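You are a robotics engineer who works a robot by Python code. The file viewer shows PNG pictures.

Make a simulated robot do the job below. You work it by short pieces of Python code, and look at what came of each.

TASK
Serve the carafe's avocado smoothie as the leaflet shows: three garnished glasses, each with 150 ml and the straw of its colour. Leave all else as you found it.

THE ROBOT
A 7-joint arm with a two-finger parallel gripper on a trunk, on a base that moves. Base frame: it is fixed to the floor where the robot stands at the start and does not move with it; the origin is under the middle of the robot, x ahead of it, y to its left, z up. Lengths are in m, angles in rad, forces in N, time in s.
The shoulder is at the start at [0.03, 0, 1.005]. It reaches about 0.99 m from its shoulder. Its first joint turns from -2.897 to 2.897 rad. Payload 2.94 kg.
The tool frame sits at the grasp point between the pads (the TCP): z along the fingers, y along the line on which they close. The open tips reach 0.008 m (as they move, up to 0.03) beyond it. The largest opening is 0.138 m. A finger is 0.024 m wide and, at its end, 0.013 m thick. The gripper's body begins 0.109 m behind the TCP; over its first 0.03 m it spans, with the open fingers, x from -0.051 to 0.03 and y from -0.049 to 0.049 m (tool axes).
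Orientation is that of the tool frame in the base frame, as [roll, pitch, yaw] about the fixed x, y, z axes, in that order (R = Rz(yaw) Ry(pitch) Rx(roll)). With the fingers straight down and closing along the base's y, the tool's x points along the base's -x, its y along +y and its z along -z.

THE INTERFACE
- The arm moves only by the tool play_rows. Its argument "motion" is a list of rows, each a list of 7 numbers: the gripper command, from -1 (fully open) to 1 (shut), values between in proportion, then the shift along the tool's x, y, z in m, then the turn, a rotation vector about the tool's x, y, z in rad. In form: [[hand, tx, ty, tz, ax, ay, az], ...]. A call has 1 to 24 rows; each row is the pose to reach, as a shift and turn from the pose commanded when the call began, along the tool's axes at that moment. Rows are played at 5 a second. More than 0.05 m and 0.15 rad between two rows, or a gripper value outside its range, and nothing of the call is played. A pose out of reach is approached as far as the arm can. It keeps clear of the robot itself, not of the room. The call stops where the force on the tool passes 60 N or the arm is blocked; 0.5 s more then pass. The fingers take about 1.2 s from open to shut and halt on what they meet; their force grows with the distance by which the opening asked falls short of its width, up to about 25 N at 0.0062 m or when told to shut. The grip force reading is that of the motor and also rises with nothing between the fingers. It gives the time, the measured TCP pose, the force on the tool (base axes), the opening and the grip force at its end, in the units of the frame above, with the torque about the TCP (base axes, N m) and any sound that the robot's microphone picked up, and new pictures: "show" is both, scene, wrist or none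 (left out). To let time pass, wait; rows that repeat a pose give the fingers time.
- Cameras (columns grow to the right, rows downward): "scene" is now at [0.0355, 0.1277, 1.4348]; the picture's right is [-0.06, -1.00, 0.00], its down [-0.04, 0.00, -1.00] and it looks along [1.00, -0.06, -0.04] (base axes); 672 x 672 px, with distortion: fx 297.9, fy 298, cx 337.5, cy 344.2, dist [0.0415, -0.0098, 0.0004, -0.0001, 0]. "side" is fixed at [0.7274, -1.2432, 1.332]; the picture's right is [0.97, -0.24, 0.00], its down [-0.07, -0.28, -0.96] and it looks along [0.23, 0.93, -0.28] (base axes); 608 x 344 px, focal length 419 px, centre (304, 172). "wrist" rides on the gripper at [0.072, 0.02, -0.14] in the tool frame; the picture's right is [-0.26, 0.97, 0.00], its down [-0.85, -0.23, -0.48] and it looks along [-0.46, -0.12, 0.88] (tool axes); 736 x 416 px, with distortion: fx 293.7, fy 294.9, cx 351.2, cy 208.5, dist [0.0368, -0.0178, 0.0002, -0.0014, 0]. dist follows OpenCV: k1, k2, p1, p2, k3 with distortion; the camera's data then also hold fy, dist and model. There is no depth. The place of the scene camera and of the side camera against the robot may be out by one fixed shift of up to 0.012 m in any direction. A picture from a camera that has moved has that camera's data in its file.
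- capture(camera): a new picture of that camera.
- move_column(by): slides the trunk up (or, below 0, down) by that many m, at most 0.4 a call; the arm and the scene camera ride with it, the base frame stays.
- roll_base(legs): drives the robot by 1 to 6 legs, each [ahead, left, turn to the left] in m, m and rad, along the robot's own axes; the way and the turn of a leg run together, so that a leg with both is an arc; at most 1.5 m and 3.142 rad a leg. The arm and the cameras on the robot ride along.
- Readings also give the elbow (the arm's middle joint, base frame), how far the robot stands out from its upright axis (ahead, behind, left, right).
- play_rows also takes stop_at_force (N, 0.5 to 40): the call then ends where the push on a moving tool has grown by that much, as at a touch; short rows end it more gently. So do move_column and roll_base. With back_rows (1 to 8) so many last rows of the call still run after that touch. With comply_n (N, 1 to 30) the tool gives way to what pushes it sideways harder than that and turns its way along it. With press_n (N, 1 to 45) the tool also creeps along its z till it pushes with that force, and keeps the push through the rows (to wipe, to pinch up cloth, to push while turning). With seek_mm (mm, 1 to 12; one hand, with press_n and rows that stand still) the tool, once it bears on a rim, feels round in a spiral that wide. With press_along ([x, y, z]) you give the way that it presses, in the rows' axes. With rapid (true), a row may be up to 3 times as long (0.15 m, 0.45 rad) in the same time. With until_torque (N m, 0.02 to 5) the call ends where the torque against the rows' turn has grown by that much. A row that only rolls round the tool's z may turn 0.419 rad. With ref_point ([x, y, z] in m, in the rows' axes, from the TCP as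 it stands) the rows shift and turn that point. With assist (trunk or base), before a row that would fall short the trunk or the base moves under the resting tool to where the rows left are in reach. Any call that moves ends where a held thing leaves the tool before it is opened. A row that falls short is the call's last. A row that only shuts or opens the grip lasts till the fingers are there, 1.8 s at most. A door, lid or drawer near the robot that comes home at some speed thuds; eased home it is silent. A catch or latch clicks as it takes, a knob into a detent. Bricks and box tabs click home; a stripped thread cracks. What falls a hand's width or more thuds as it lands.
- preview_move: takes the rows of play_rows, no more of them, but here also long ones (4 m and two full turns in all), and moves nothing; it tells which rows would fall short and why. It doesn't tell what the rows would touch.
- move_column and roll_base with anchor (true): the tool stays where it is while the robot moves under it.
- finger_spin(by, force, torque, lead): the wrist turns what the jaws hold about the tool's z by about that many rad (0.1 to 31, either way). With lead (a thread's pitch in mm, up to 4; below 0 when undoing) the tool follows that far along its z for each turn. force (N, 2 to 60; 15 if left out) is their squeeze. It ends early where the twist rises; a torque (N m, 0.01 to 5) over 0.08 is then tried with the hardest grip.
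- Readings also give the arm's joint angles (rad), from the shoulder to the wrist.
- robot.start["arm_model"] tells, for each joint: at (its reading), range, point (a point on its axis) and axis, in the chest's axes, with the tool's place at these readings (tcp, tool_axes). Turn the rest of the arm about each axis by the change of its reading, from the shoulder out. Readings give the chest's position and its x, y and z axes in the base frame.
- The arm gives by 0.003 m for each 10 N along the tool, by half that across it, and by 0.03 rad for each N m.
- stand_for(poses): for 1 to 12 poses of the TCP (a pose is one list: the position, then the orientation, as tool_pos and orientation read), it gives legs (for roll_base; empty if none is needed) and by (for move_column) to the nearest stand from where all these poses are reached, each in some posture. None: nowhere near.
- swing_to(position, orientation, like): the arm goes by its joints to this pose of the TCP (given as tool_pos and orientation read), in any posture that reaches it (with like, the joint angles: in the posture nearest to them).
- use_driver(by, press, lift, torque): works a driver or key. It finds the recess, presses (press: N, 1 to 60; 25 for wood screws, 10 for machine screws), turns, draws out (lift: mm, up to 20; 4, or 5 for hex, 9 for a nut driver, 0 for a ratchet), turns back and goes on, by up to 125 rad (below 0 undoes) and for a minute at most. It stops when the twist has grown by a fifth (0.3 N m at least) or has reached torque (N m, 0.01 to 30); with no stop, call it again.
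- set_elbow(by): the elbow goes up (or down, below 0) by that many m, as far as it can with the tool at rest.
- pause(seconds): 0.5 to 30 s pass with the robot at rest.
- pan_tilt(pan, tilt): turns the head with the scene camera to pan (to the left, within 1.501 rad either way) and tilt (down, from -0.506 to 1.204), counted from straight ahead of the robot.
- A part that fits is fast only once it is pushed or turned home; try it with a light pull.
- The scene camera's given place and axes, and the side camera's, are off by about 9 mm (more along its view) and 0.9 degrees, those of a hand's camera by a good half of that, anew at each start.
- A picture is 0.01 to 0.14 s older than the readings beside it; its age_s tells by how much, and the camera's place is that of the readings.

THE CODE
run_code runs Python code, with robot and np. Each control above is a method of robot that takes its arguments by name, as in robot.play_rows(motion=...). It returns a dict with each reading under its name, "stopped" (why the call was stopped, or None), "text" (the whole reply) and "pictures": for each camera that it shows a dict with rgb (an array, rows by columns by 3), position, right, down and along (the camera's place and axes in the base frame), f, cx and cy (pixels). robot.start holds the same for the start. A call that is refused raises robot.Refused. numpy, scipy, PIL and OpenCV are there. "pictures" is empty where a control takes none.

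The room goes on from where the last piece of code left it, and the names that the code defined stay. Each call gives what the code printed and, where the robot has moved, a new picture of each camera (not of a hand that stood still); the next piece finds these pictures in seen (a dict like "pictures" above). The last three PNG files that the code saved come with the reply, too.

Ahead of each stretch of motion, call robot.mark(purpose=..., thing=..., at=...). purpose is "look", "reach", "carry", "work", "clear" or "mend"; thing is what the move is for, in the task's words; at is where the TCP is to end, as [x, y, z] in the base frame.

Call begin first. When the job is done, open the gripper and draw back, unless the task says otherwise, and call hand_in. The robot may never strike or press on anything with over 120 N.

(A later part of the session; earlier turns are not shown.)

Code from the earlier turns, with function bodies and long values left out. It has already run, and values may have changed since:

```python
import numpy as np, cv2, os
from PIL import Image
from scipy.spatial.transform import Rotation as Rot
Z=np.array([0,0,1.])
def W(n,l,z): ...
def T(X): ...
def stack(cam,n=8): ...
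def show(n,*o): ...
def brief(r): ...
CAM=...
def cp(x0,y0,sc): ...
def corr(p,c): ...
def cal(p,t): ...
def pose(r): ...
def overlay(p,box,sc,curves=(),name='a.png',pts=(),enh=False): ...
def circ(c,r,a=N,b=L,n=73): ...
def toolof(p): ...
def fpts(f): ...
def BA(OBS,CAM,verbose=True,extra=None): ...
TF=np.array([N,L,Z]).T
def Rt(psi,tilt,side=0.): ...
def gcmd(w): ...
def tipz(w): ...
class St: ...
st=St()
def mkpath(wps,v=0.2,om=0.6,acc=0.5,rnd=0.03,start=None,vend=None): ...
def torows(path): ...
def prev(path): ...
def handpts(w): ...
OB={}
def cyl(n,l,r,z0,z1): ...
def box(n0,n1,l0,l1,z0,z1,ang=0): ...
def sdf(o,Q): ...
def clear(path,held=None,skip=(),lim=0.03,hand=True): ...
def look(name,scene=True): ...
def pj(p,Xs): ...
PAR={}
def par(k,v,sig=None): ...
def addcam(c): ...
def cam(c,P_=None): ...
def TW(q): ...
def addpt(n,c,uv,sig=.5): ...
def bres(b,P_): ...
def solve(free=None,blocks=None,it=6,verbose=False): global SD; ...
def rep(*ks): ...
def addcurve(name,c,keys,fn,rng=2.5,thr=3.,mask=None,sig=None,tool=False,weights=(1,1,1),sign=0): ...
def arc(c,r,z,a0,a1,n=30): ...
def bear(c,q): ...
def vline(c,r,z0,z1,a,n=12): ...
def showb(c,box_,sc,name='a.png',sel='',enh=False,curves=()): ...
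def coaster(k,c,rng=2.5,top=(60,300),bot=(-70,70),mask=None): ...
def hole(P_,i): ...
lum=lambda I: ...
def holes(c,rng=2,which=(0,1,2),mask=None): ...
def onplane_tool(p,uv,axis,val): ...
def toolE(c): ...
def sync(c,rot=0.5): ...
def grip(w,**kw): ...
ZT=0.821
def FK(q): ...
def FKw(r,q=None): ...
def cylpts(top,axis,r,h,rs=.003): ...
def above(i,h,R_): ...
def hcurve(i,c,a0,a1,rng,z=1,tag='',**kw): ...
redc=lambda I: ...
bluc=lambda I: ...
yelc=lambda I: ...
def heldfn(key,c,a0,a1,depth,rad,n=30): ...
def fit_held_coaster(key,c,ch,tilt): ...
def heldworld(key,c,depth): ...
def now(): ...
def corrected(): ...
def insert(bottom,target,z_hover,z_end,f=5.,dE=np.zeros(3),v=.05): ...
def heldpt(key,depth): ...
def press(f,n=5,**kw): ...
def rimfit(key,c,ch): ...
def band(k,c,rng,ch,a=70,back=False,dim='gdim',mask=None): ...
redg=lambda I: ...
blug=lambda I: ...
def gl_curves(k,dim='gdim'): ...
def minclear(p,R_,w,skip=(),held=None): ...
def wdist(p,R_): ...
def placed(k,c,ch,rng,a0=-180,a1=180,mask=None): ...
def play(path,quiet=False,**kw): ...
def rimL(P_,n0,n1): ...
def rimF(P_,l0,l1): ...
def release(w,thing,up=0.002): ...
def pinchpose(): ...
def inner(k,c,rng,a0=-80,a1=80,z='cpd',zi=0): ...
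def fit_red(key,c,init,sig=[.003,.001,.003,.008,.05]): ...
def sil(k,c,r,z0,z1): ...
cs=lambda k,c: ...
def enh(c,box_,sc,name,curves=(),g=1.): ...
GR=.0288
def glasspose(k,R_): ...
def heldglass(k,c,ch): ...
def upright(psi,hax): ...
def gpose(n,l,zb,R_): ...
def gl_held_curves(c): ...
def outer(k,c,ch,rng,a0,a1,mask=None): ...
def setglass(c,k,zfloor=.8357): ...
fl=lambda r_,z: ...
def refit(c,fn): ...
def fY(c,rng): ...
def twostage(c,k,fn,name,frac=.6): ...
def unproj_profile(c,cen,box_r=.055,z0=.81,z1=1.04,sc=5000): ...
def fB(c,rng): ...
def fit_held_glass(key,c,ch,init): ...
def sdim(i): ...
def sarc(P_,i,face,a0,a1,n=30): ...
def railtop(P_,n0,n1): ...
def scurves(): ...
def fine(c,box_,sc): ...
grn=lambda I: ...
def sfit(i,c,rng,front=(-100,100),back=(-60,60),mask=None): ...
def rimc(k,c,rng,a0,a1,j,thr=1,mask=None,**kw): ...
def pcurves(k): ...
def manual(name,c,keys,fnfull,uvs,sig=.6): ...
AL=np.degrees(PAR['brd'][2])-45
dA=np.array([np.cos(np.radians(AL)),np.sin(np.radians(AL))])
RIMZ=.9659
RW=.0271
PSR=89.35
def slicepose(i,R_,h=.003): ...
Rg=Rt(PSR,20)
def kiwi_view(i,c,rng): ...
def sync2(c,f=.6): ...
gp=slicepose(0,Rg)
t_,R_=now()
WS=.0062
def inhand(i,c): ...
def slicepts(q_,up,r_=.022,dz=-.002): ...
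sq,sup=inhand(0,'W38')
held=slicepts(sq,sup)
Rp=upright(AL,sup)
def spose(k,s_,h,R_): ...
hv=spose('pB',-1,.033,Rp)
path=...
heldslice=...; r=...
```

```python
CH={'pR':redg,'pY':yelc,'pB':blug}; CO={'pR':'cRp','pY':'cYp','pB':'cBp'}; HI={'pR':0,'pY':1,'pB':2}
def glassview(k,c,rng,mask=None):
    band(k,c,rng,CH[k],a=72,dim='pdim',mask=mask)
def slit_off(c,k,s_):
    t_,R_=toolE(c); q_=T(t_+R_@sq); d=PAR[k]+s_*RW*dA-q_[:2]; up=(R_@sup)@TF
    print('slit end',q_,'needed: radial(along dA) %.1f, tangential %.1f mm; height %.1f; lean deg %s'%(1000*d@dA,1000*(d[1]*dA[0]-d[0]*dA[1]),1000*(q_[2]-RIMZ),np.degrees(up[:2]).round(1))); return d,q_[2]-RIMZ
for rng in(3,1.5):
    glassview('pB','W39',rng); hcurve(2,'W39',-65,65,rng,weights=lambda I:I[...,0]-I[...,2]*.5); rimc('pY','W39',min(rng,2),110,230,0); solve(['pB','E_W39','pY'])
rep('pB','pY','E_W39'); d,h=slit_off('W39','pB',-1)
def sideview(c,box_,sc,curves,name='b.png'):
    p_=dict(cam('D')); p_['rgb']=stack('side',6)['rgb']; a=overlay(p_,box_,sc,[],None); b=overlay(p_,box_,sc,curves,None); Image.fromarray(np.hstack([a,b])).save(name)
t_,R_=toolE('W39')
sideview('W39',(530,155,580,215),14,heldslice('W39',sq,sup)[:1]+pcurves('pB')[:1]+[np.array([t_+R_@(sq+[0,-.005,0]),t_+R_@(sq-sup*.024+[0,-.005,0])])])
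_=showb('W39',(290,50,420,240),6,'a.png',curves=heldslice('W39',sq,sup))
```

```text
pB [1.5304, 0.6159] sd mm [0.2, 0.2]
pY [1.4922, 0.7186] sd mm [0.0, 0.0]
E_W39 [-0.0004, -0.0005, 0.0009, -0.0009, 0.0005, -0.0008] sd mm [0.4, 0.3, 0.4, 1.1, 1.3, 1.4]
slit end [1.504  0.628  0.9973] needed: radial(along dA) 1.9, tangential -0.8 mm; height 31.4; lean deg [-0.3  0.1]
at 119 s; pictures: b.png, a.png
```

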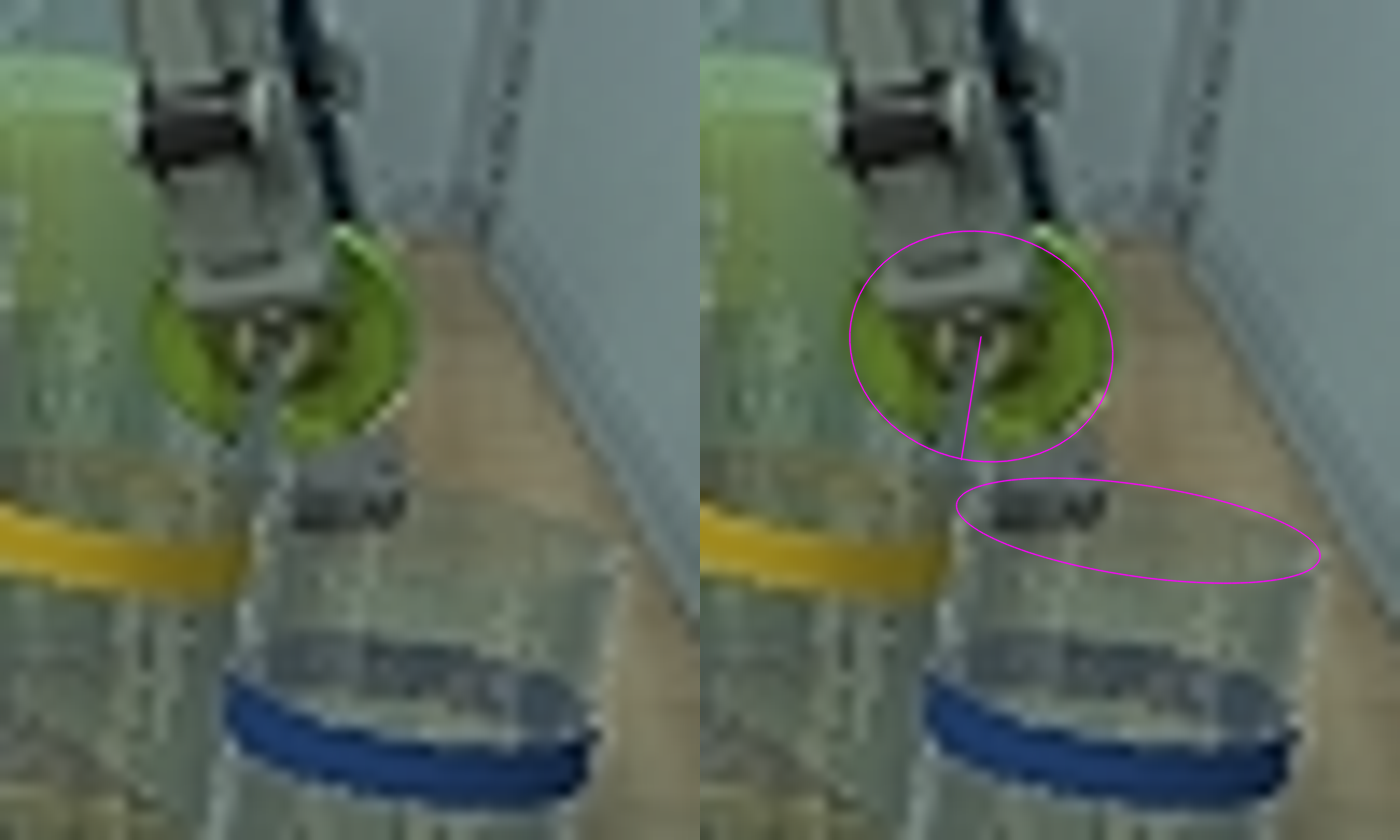

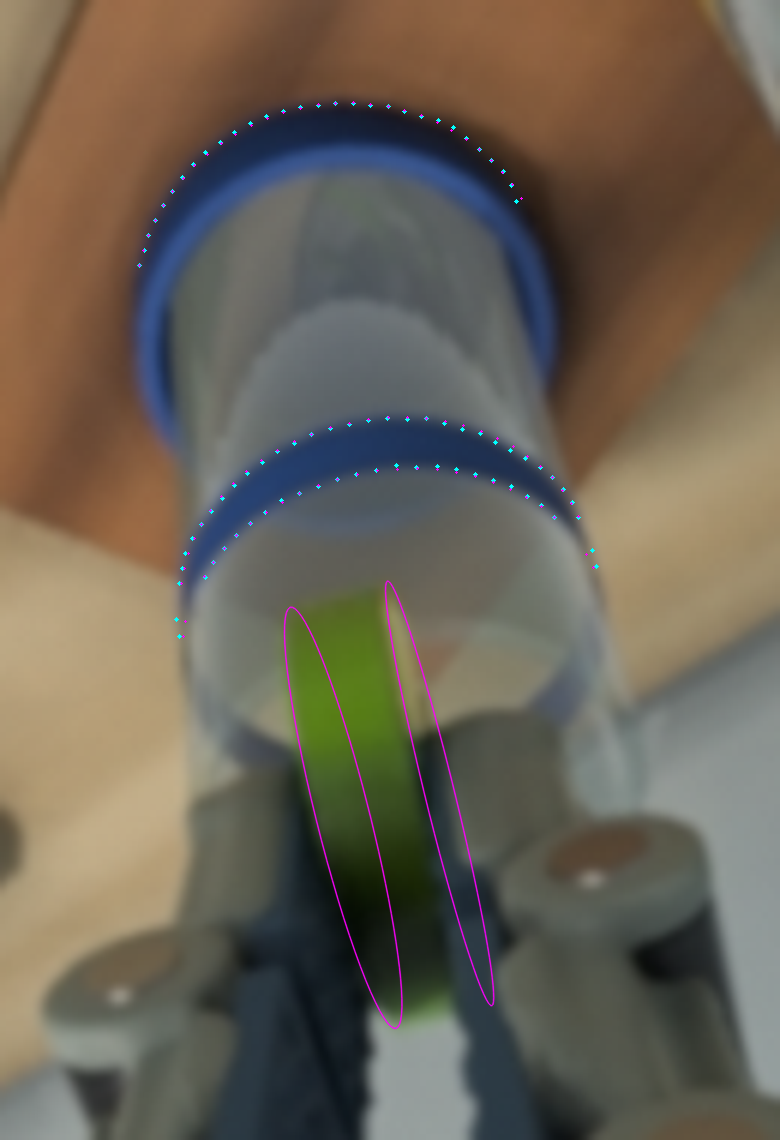

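```python
def lower_slice(d,h,f=3.5,extra=.008):
    p0=st.p.copy(); dd=W(*d,0); zs=[.002]+list(np.arange(.006,h+extra+.002,.004))
    r=play([(p0+dd-Z*z,st.R,st.w) for z in zs],stop_at_force=f)
    t_,R_=now(); print('slit end',T(t_+R_@sq),'over rim mm',round(1000*((t_+R_@sq)[2]-RIMZ),1)); return r
r=lower_slice(d+dA*.0004,h)
W40,_=look('40',False); addcam('W40')
for rng in(3,1.5):
    hcurve(2,'W40',-65,65,rng,weights=lambda I:I[...,0]-I[...,2]*.5); rimc('pY','W40',min(rng,2),110,230,0); solve(['E_W40'])
d,h=slit_off('W40','pB',-1)
sideview('W40',(530,160,580,220),14,heldslice('W40',sq,sup)[:1]+pcurves('pB')[:1])
_=showb('W40',(290,50,420,240),6,'a.png',curves=heldslice('W40',sq,sup)+pcurves('pB'))
```

```text
!! stopped in row 10: the force on the tool changed by as much as was asked; the commanded pose now lies on the row's line, as far along as the tool got
t 121.4 | tcp [1.4965 0.6305 0.9944] | F [-0.3, -0.4, 0.4] | M [0.02, 0.01, 0.02] | w 0.01 14.3 | q [0.349, 1.035, -0.059, 0.913, 0.051, 0.841, 0.009] | elbow [1.1006 0.7961 1.35  ] []
slit end [1.5076 0.6263 0.964 ] over rim mm -1.9
camtool-cmd mm [0. 0. 0.] [-0.06 -0.25  0.16]
slit end [1.5064 0.6263 0.9654] needed: radial(along dA) -1.0, tangential -0.2 mm; height -0.5; lean deg [-0.3  0.2]
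at 121 s; pictures: scene, wrist, side, b.png, a.png
```

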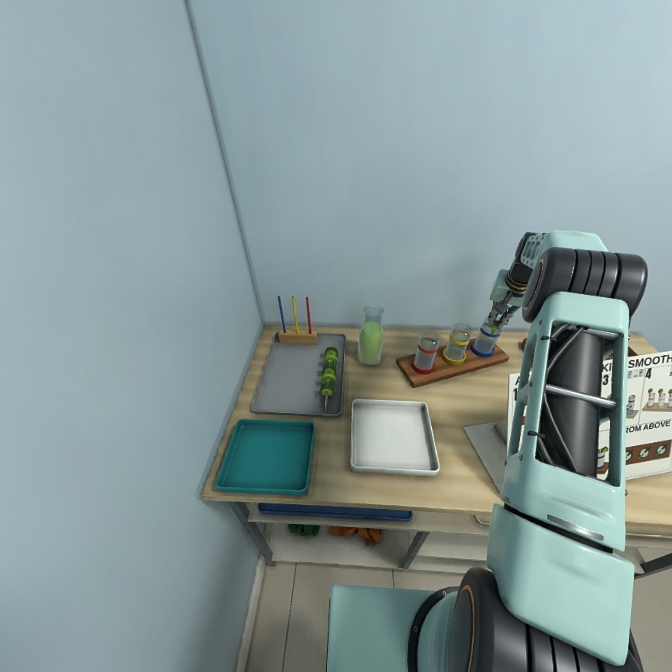

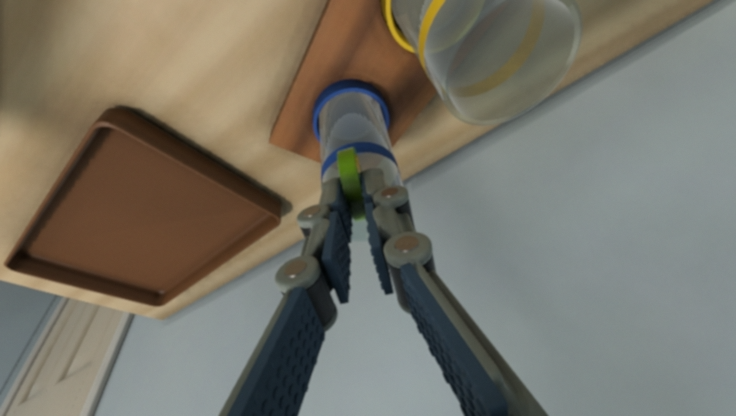

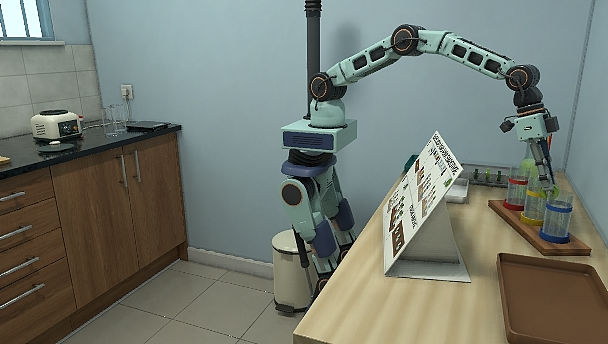

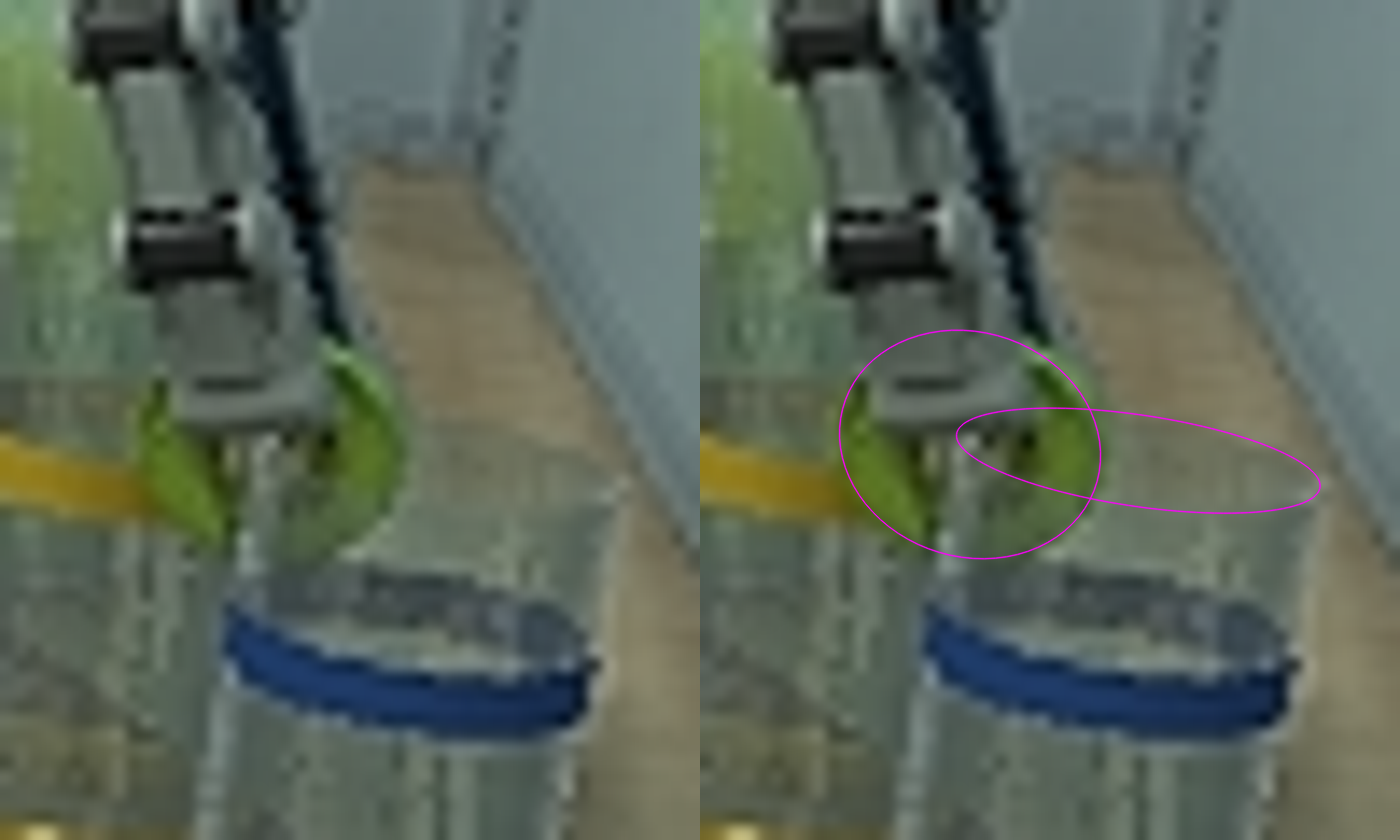

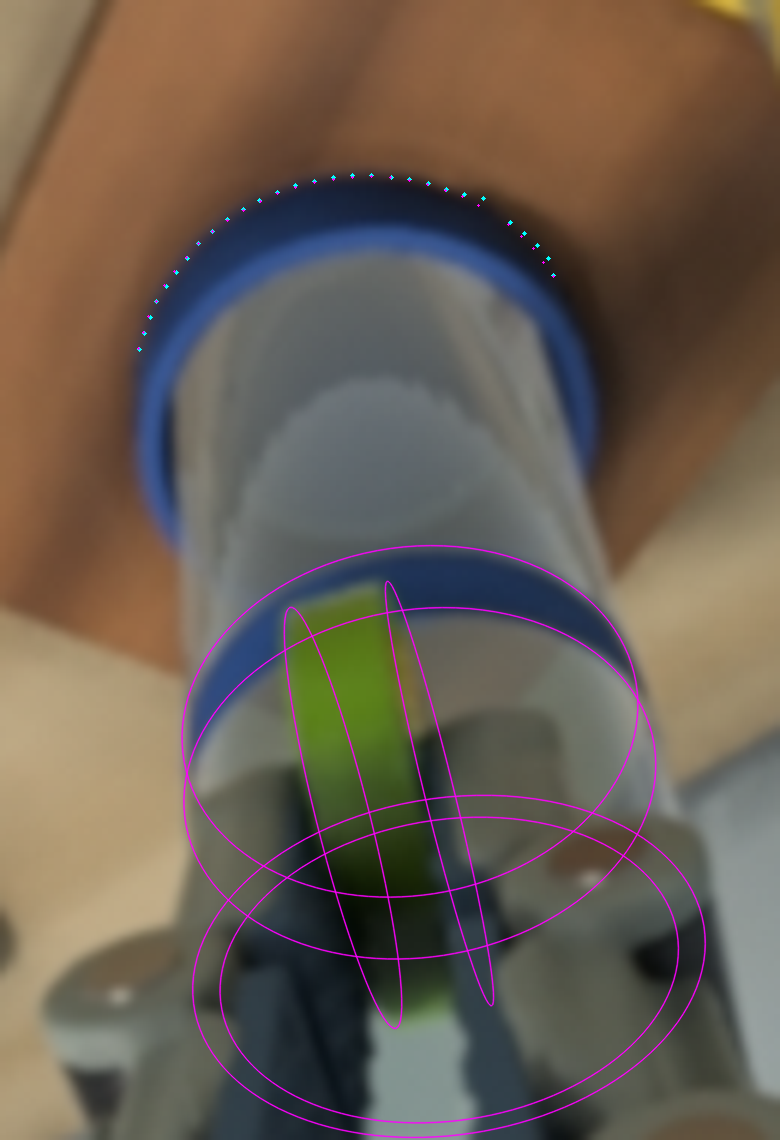

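```python
def slice_ob(k,s_):
    q_=PAR[k]+s_*RW*dA; return box(q_[0]-.022,q_[0]+.022,q_[1]-.0055,q_[1]+.0055,RIMZ-.024,RIMZ+(.02 if s_<0 else .017),AL)
def let_go(thing):
    robot.mark(purpose='clear',thing=thing,at=list(st.p+Z*.05))
    return play([(st.p+Z*.0005,st.R,.014),(st.p+Z*.002,st.R,.022),(st.p+Z*.005,st.R,.022)],quiet=True)
def to_rack(i,Rg,thing,via,name):
    gp=slicepose(i,Rg)
    path=mkpath([(st.p+Z*.04+W(-.004,.002,0),st.R,.022)]+via+[(gp+W(-.004,-.004,.085),Rg,.022),(gp+Z*.03,Rg,.022)],v=.22,om=.7,rnd=.035)
    clear(path); prev(path); return path,gp
r=let_go('kiwi slice'); OB['kB']=slice_ob('pB',-1)
Rg=Rt(PSR,10)
path,gp=to_rack(2,Rg,'kiwi slice',[(W(1.43,.76,1.075),Rt(0,17)),(W(1.365,1.0,1.05),Rt(62,12))],'41')
robot.mark(purpose='reach',thing='kiwi slice',at=list(gp))
r=play(path)
W41,S41=look('41'); addcam('W41')
for rng in(2.5,1.5):
    for i in(2,4): kiwi_view(i,'W41',rng)
    solve(['E_W41'])
rep('E_W41')
_=overlay(cam('W41'),(150,40,560,330),3.5,scurves()[2:]); sideview('',(495,150,590,250),7,[])
```

```text
clear: {'kB': (np.float64(4.6), 0.0, [0.008, -0.015, 0.025]), 'sl2': (np.float64(13.5), 18.0, [0.008, -0.015, 0.025]), 'sl3': (np.float64(18.7), 18.0, [0.008, -0.02, 0.025]), 'sl1': (np.float64(19.4), 18.0, [0.008, 0.02, 0.025]), 'gBp': (np.float64(19.8), 0.0, [0.008, -0.015, 0.025])} rows 19
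preview: every row is in reach
t 126.8 | tcp [1.3655 1.1133 0.9155] | F [0.5, -0.3, -0.6] | M [-0.01, 0.0, 0.01] | w 0.0215 0.0 | q [0.002, 0.965, 0.442, 1.358, -0.262, 0.829, -1.129] | elbow [1.1029 0.9223 1.3738] []
camtool-cmd mm [-0.1 -1.8 -2.5] [ 0.02 -0.28 -0.05]
E_W41 [0.0001, -0.0001, -0.0002, 0.0001, 0.0008, -0.0012] sd mm [0.3, 0.3, 0.2, 1.4, 1.4, 1.3]
at 127 s; pictures: scene, wrist, side, a.png, b.png
```

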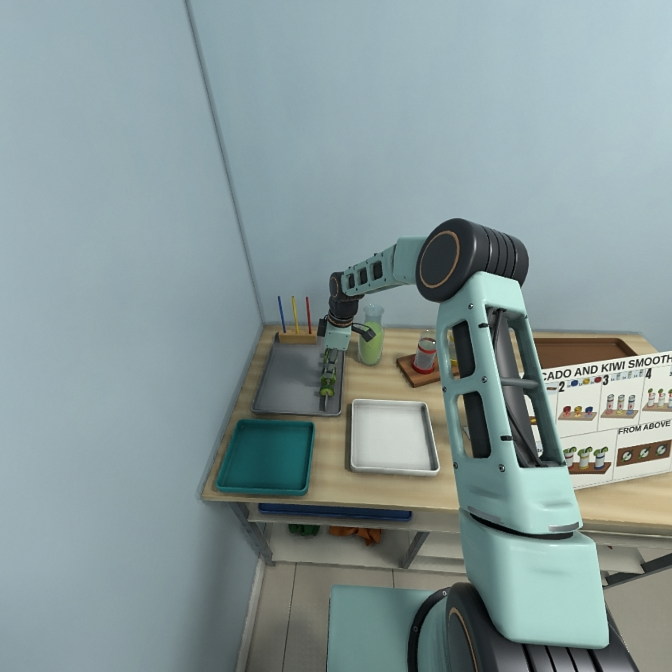

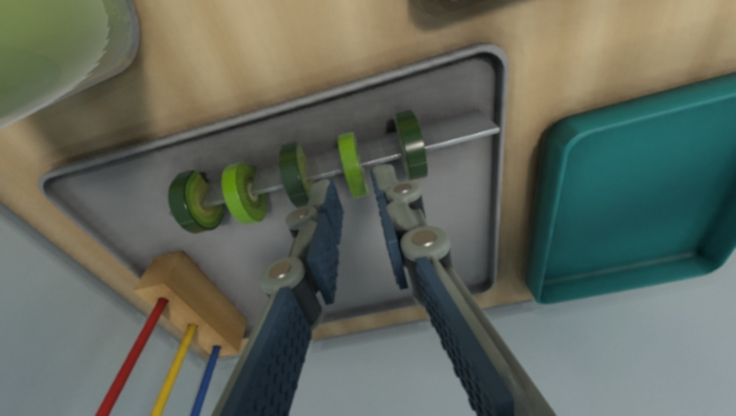

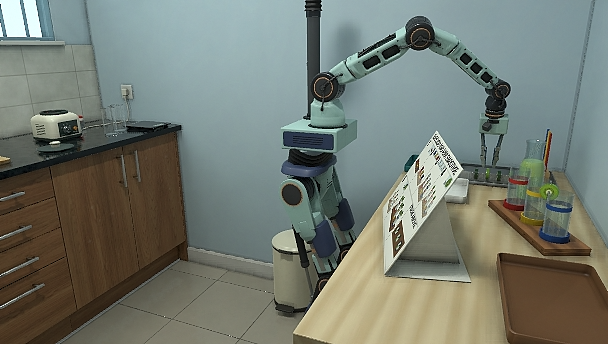

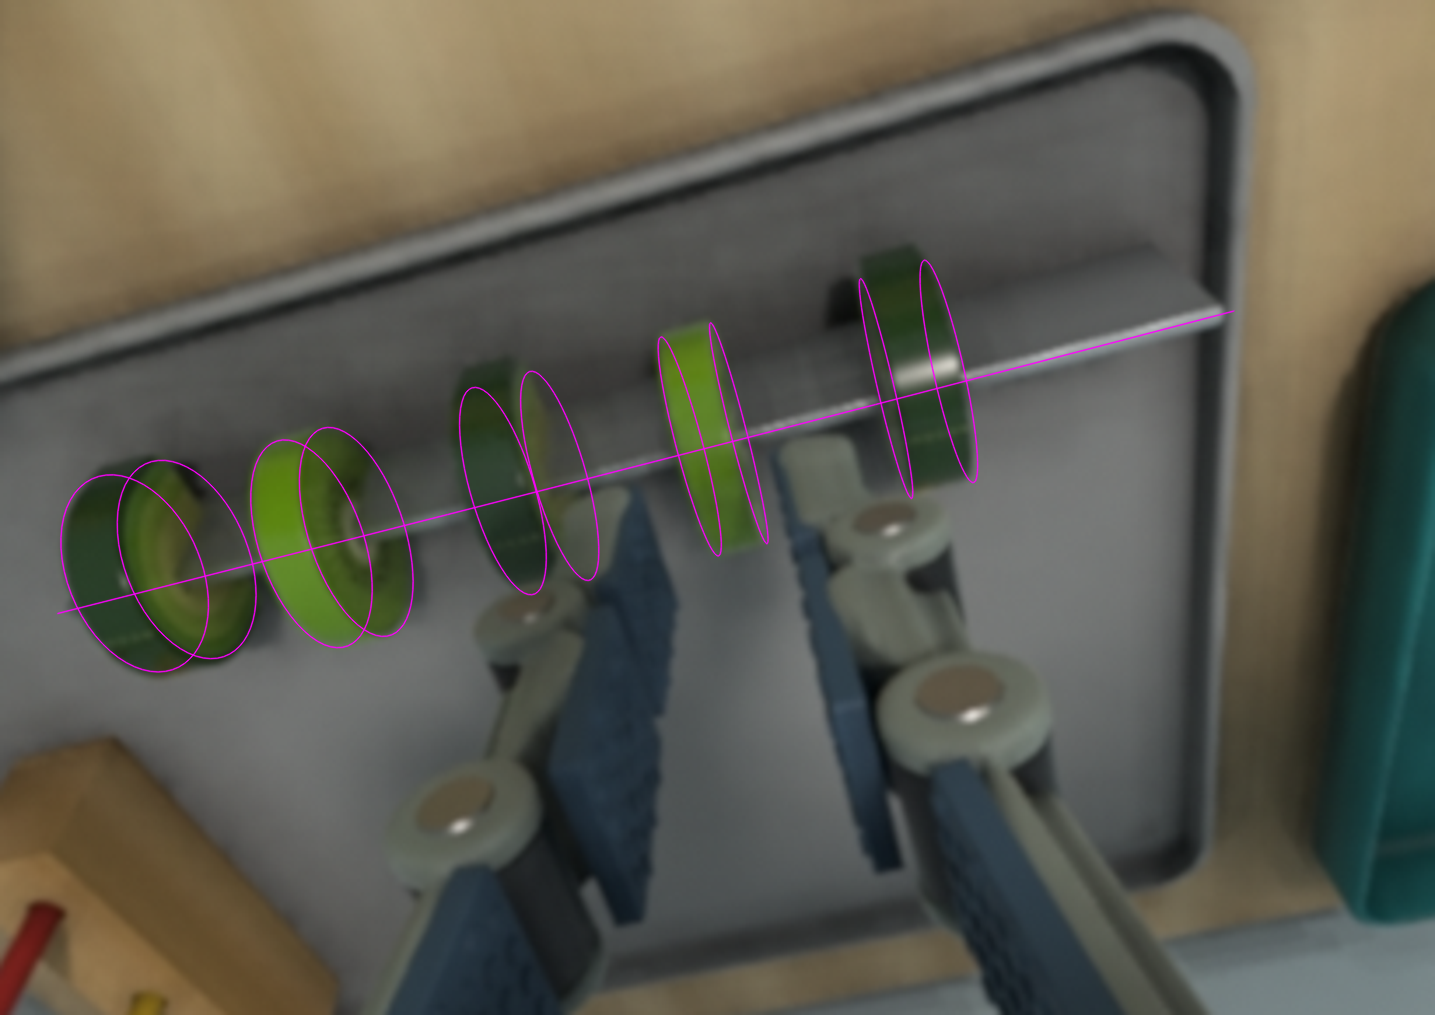

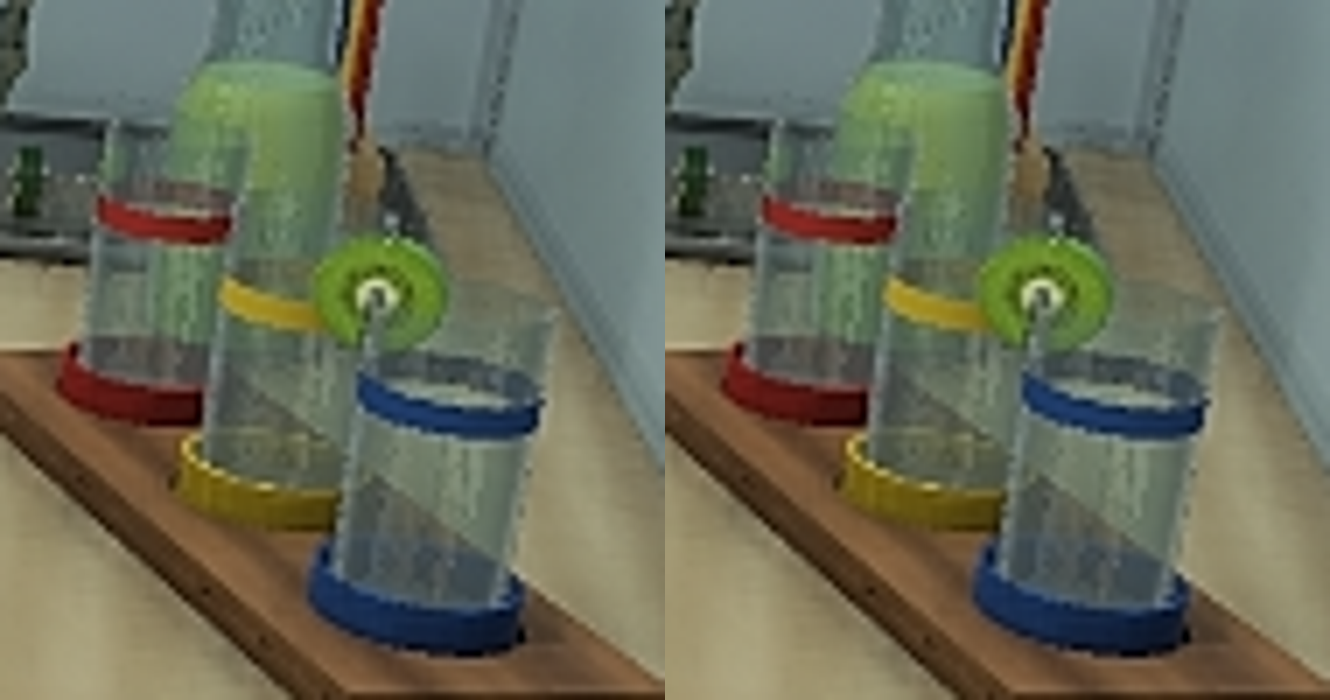

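```python
def take_slice(i,c,Rg,name,refs,h=.003):
    sync2(c); gp=slicepose(i,Rg,h)
    r=play(mkpath([(gp,Rg,.022)],v=.06,acc=.3),quiet=True)
    t_,R_=now(); print('err',((t_-gp)@TF*1000).round(1),r['contact_force'])
    r=play([(st.p,st.R,.012),(st.p,st.R,WS),(st.p,st.R,WS)]); assert .008<r['width']<.0125
    w_,_=look(name,False); c='W'+name; addcam(c)
    for rng in(2.5,1.5):
        refs(c,rng); solve(['E_'+c])
    return inhand(i,c)
sq,sup=take_slice(2,'W41',Rg,'42',lambda c,rng:[kiwi_view(j,c,rng) for j in(2,4)])
held=slicepts(sq,sup); OB.pop('sl2'); sync2('W42')
Rp=upright(AL,sup); hv=spose('pY',-1,.031,Rp)
path=mkpath([(st.p+Z*.045,st.R,WS),(st.p+W(0,-.03,.11),st.R,WS),(W(1.385,.94,1.06),upright(45,sup)),(hv+W(-.008,.015,.035),Rp),(hv,Rp)],v=.22,om=.7,acc=.35,rnd=.03)
clear(path,held); prev(path)
robot.mark(purpose='carry',thing='kiwi slice',at=list(spose('pY',-1,0,Rp)))
r=play(path)
W43,S43=look('43'); addcam('W43')
for rng in(3,1.5):
    glassview('pY','W43',rng); hcurve(1,'W43',-65,65,rng,weights=lambda I:I[...,0]-I[...,1]+I[...,2]); rimc('pR','W43',min(rng,2),110,230,0); solve(['pY','E_W43'])
rep('pY','E_W43'); d,h=slit_off('W43','pY',-1)
t_,R_=toolE('W43')
sideview('W43',(508,148,558,208),14,heldslice('W43',sq,sup)[:1]+pcurves('pY')[:1]+[np.array([t_+R_@(sq+[0,-.005,0]),t_+R_@(sq-sup*.024+[0,-.005,0])])])
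_=showb('W43',(280,20,430,240),5,'a.png',curves=heldslice('W43',sq,sup))
```

```text
sync mm [-0.2 -1.2 -2.4]
err [ 1.6 -0.5  1.4] [0.2, 0.6, -0.1]
t 128.9 | tcp [1.367  1.115  0.8883] | F [0.5, -0.5, 0.0] | M [0.0, -0.01, 0.01] | w 0.0098 14.3 | q [-0.009, 1.018, 0.429, 1.34, -0.271, 0.805, -1.131] | elbow [1.1134 0.9255 1.3564] ['mean force: [-0.12, 0.0, 0.17]']
camtool-cmd mm [ 1.6 -0.6  1.4] [-0.01  0.24  0.05]
slit end in tool [0.     0.     0.0327] tilt 9.98
sync mm [ 0.2 -0.4  1.2]
clear: {'rail': (np.float64(-6.9), 0.0, [0.003, 0.0, 0.051]), 'gYp': (np.float64(7.0), 19.0, [0.003, 0.0, 0.051]), 'sl3': (np.float64(17.1), 0.0, [0.008, -0.012, 0.024]), 'sl1': (np.float64(18.4), 0.0, [0.008, 0.012, 0.024]), 'table': (np.float64(22.6), 0.0, [0.003, 0.0, 0.051])} rows 20
preview: every row is in reach
t 133.4 | tcp [1.4591 0.7324 1.03  ] | F [0.0, 0.2, -0.5] | M [0.0, -0.01, 0.01] | w 0.0098 15.2 | q [0.218, 0.911, -0.061, 1.012, 0.026, 1.049, 0.145] | elbow [1.089  0.8389 1.3857] []
camtool-cmd mm [-1.5  1.   1.1] [-0.01 -0.05  0.02]
pY [1.4922, 0.7186] sd mm [0.0, 0.0]
E_W43 [-0.001, 0.0001, 0.0005, 0.0015, 0.0002, 0.0013] sd mm [0.3, 0.3, 0.4, 1.1, 1.2, 1.2]
slit end [1.4654 0.7294 0.9975] needed: radial(along dA) 1.8, tangential 0.6 mm; height 31.6; lean deg [-0.  -0.1]
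at 133 s; pictures: scene, wrist, side, b.png, a.png
```

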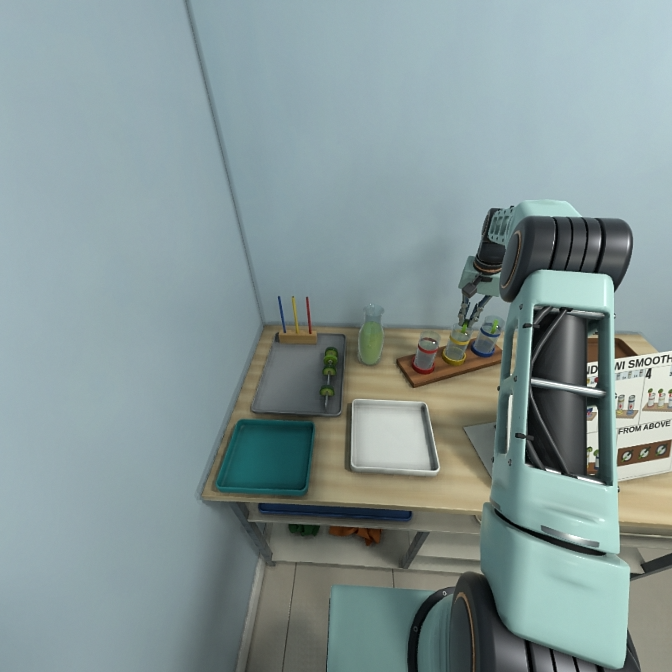

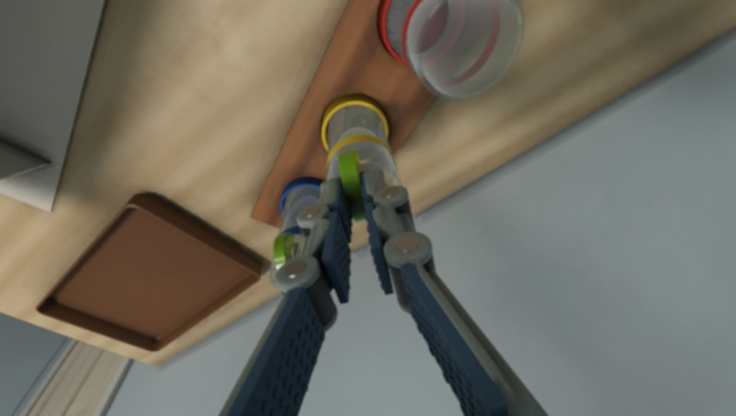

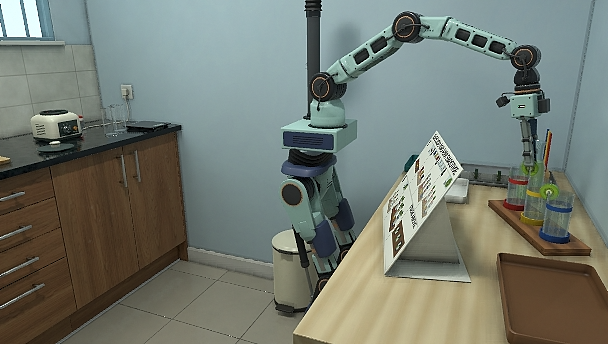

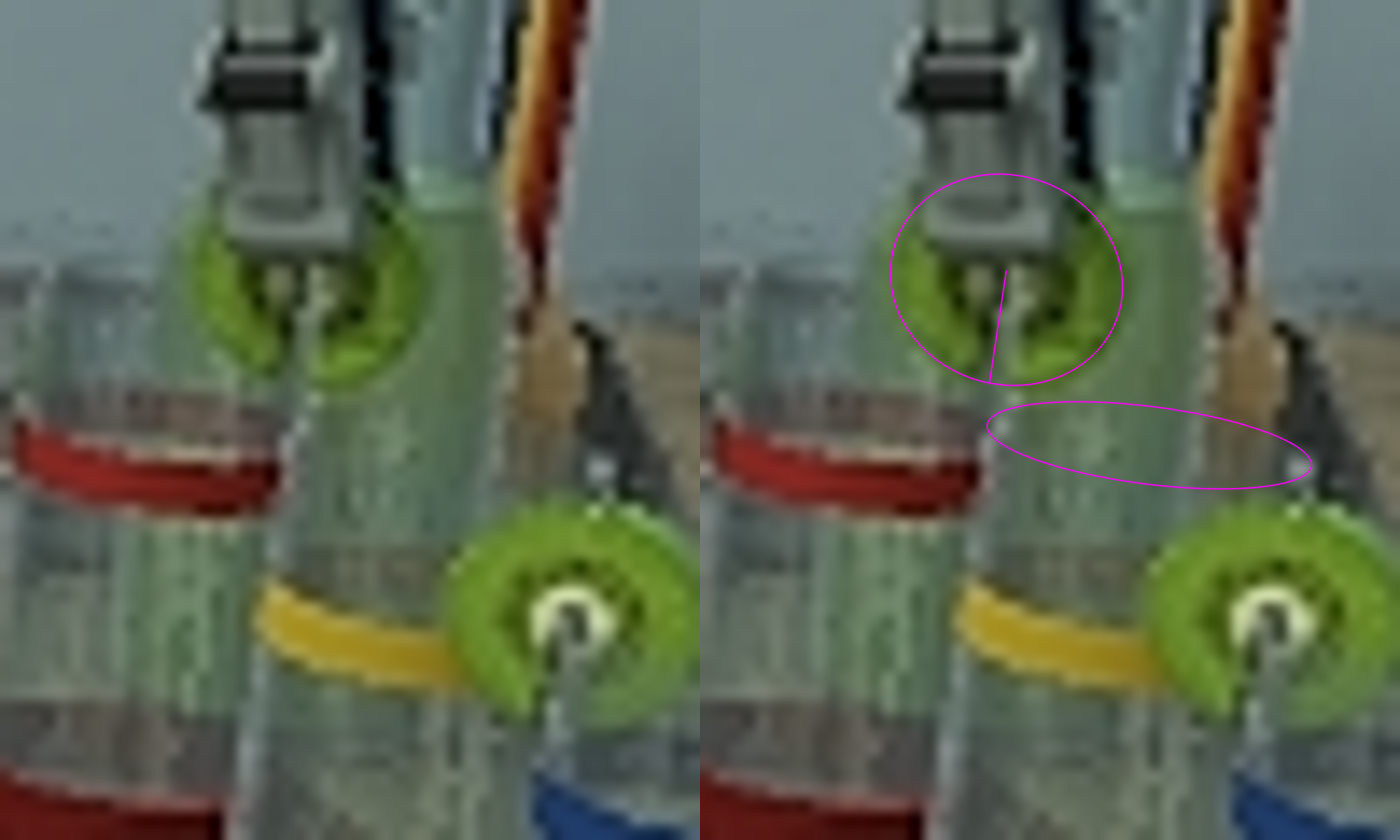

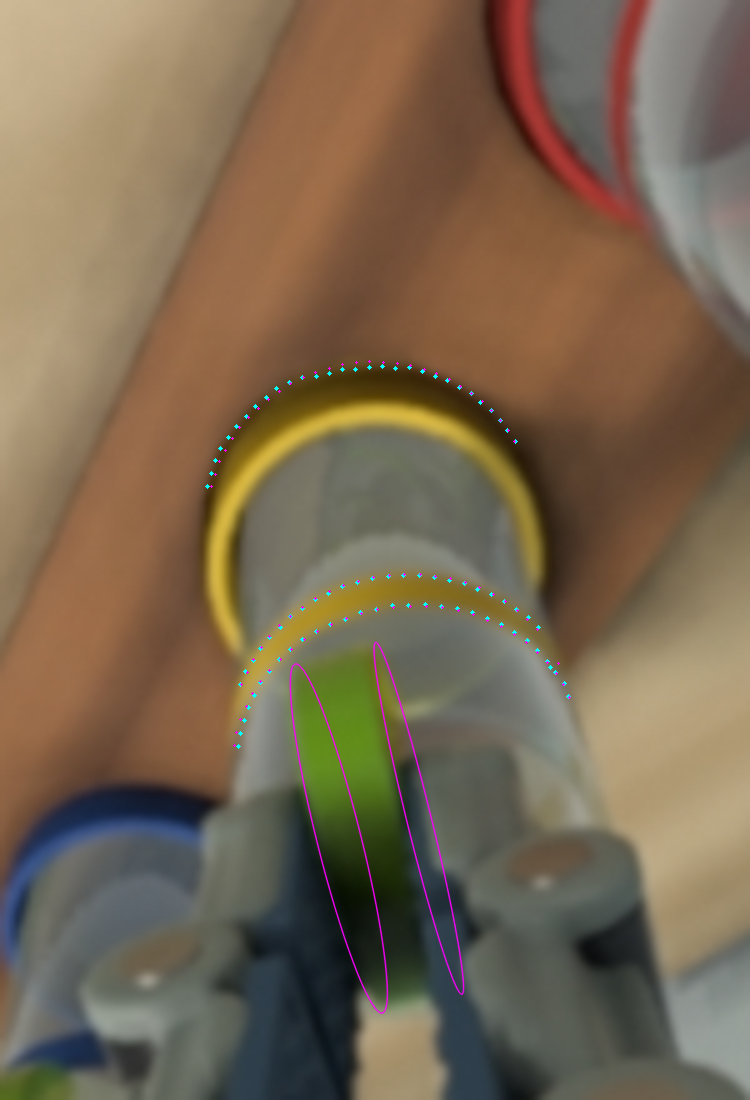

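```python
r=lower_slice(d*.7,h)
W44,_=look('44',False); addcam('W44')
for rng in(3,1.5):
    hcurve(1,'W44',-65,65,rng,weights=lambda I:I[...,0]-I[...,1]+I[...,2]); rimc('pR','W44',min(rng,2),110,230,0); solve(['E_W44'])
d,h=slit_off('W44','pY',-1)
sideview('W44',(508,148,558,208),14,heldslice('W44',sq,sup)[:1]+pcurves('pY')[:1])
```

```text
!! stopped in row 10: the force on the tool changed by as much as was asked; the commanded pose now lies on the row's line, as far along as the tool got
t 136.1 | tcp [1.4627 0.7313 0.9973] | F [0.4, -0.8, 0.7] | M [-0.05, -0.02, 0.01] | w 0.0098 14.7 | q [0.218, 0.949, -0.061, 1.035, 0.026, 0.984, 0.145] | elbow [1.0988 0.8411 1.3713] []
slit end [1.468  0.729  0.9636] over rim mm -2.3
camtool-cmd mm [0. 0. 0.] [ 0.01 -0.03  0.05]
slit end [1.4677 0.7295 0.9632] needed: radial(along dA) -0.3, tangential -0.4 mm; height -2.7; lean deg [-0.1  0. ]
at 136 s; pictures: scene, wrist, side, b.png
```

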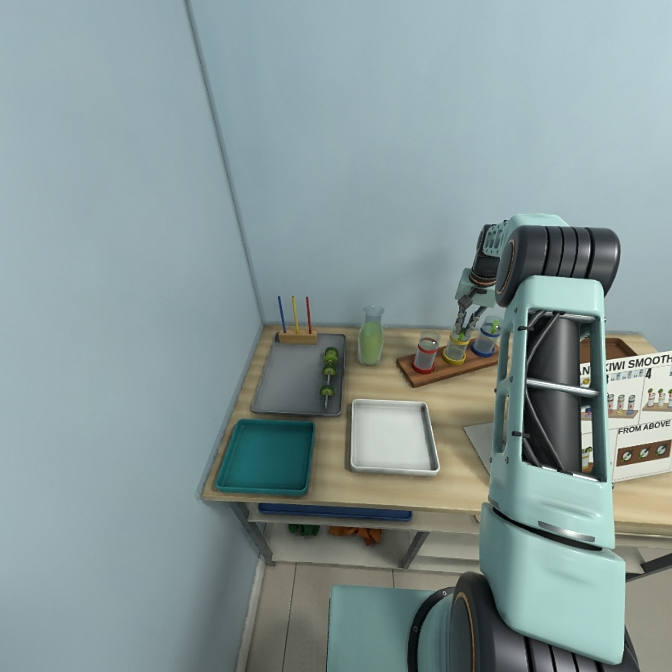

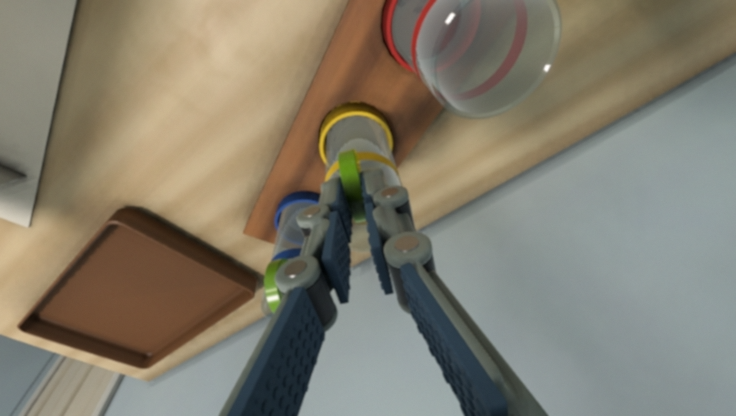

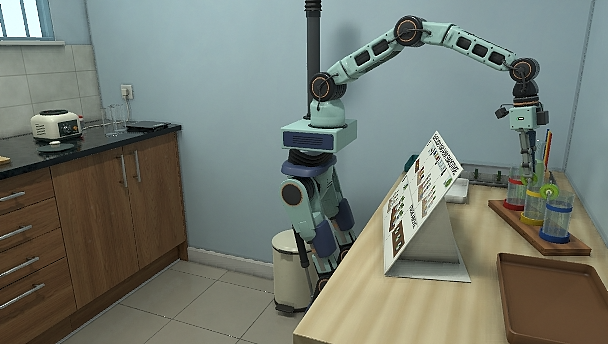

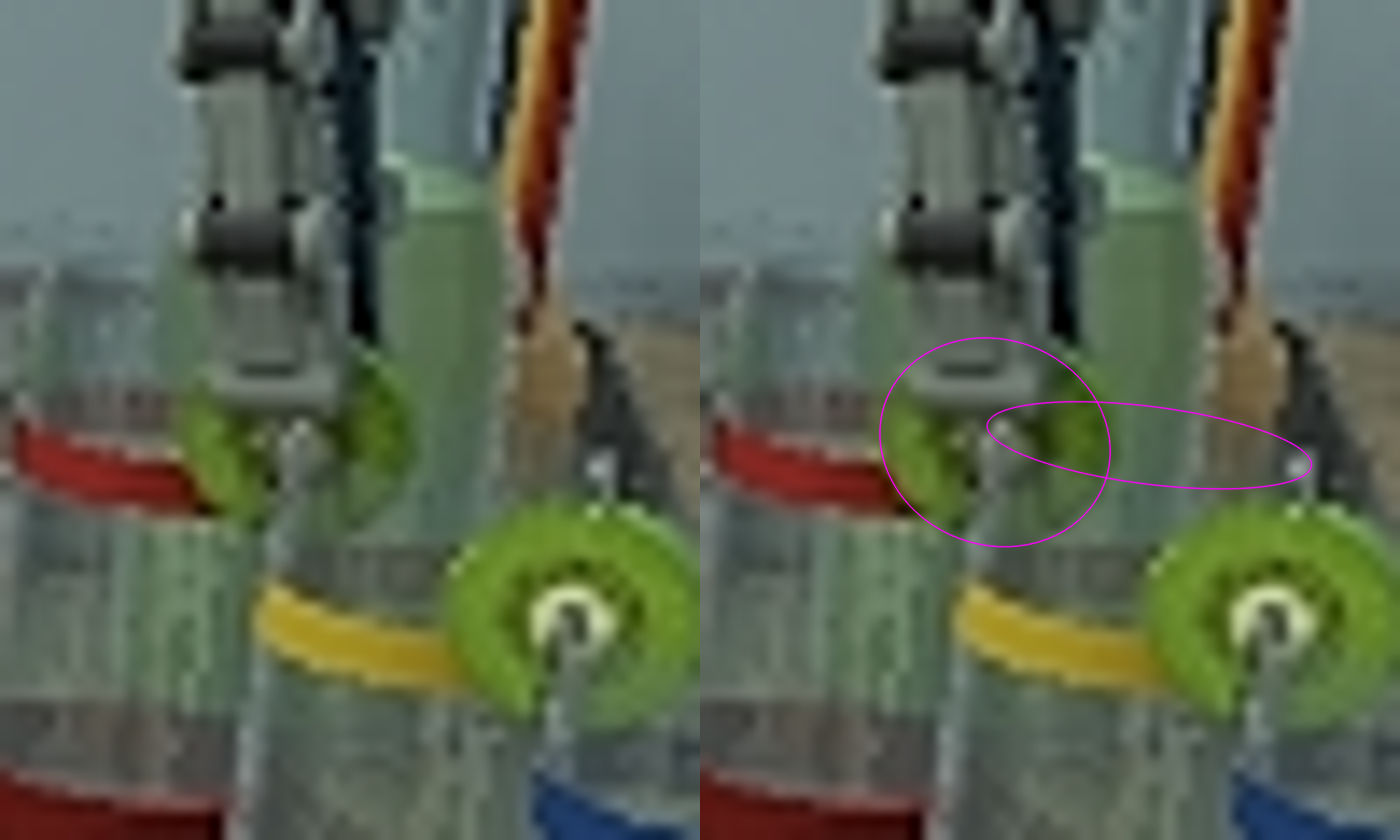

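```python
r=let_go('kiwi slice'); OB['kY']=slice_ob('pY',-1)
Rg=Rt(PSR,4,1.5)
path,gp=to_rack(4,Rg,'kiwi slice',[(W(1.41,.86,1.06),Rt(15,8)),(W(1.40,1.04,1.05),Rt(68,5,1))],'45')
robot.mark(purpose='reach',thing='kiwi slice',at=list(gp))
r=play(path)
W45,S45=look('45'); addcam('W45')
for rng in(2.5,1.5):
    kiwi_view(4,'W45',rng); solve(['E_W45'])
rep('E_W45')
_=overlay(cam('W45'),(150,40,560,330),3.5,scurves()[2:4]+scurves()[6:]); sideview('',(495,150,590,250),7,[])
```

```text
clear: {'kY': (np.float64(5.6), 0.0, [0.008, -0.015, 0.025]), 'sl4': (np.float64(14.5), 17.0, [0.008, -0.015, 0.025]), 'sl3': (np.float64(20.7), 17.0, [0.008, 0.02, 0.025]), 'gYp': (np.float64(20.8), 0.0, [0.0, -0.015, 0.025]), 'sl5': (np.float64(21.2), 17.0, [0.008, -0.02, 0.025])} rows 18
preview: every row is in reach
t 141.5 | tcp [1.4465 1.118  0.9178] | F [0.2, 0.1, -0.7] | M [-0.01, 0.01, 0.01] | w 0.0216 0.0 | q [-0.136, 1.18, 0.367, 0.855, -0.314, 1.103, -1.141] | elbow [1.1287 0.9688 1.3003] []
camtool-cmd mm [-0.7 -0.6 -0.8] [-0.11 -0.21 -0.13]
E_W45 [-0.0001, 0.0006, -0.0001, -0.0005, -0.0, -0.0004] sd mm [0.3, 0.4, 0.7, 1.4, 1.4, 1.4]
at 141 s; pictures: scene, wrist, side, a.png, b.png
```

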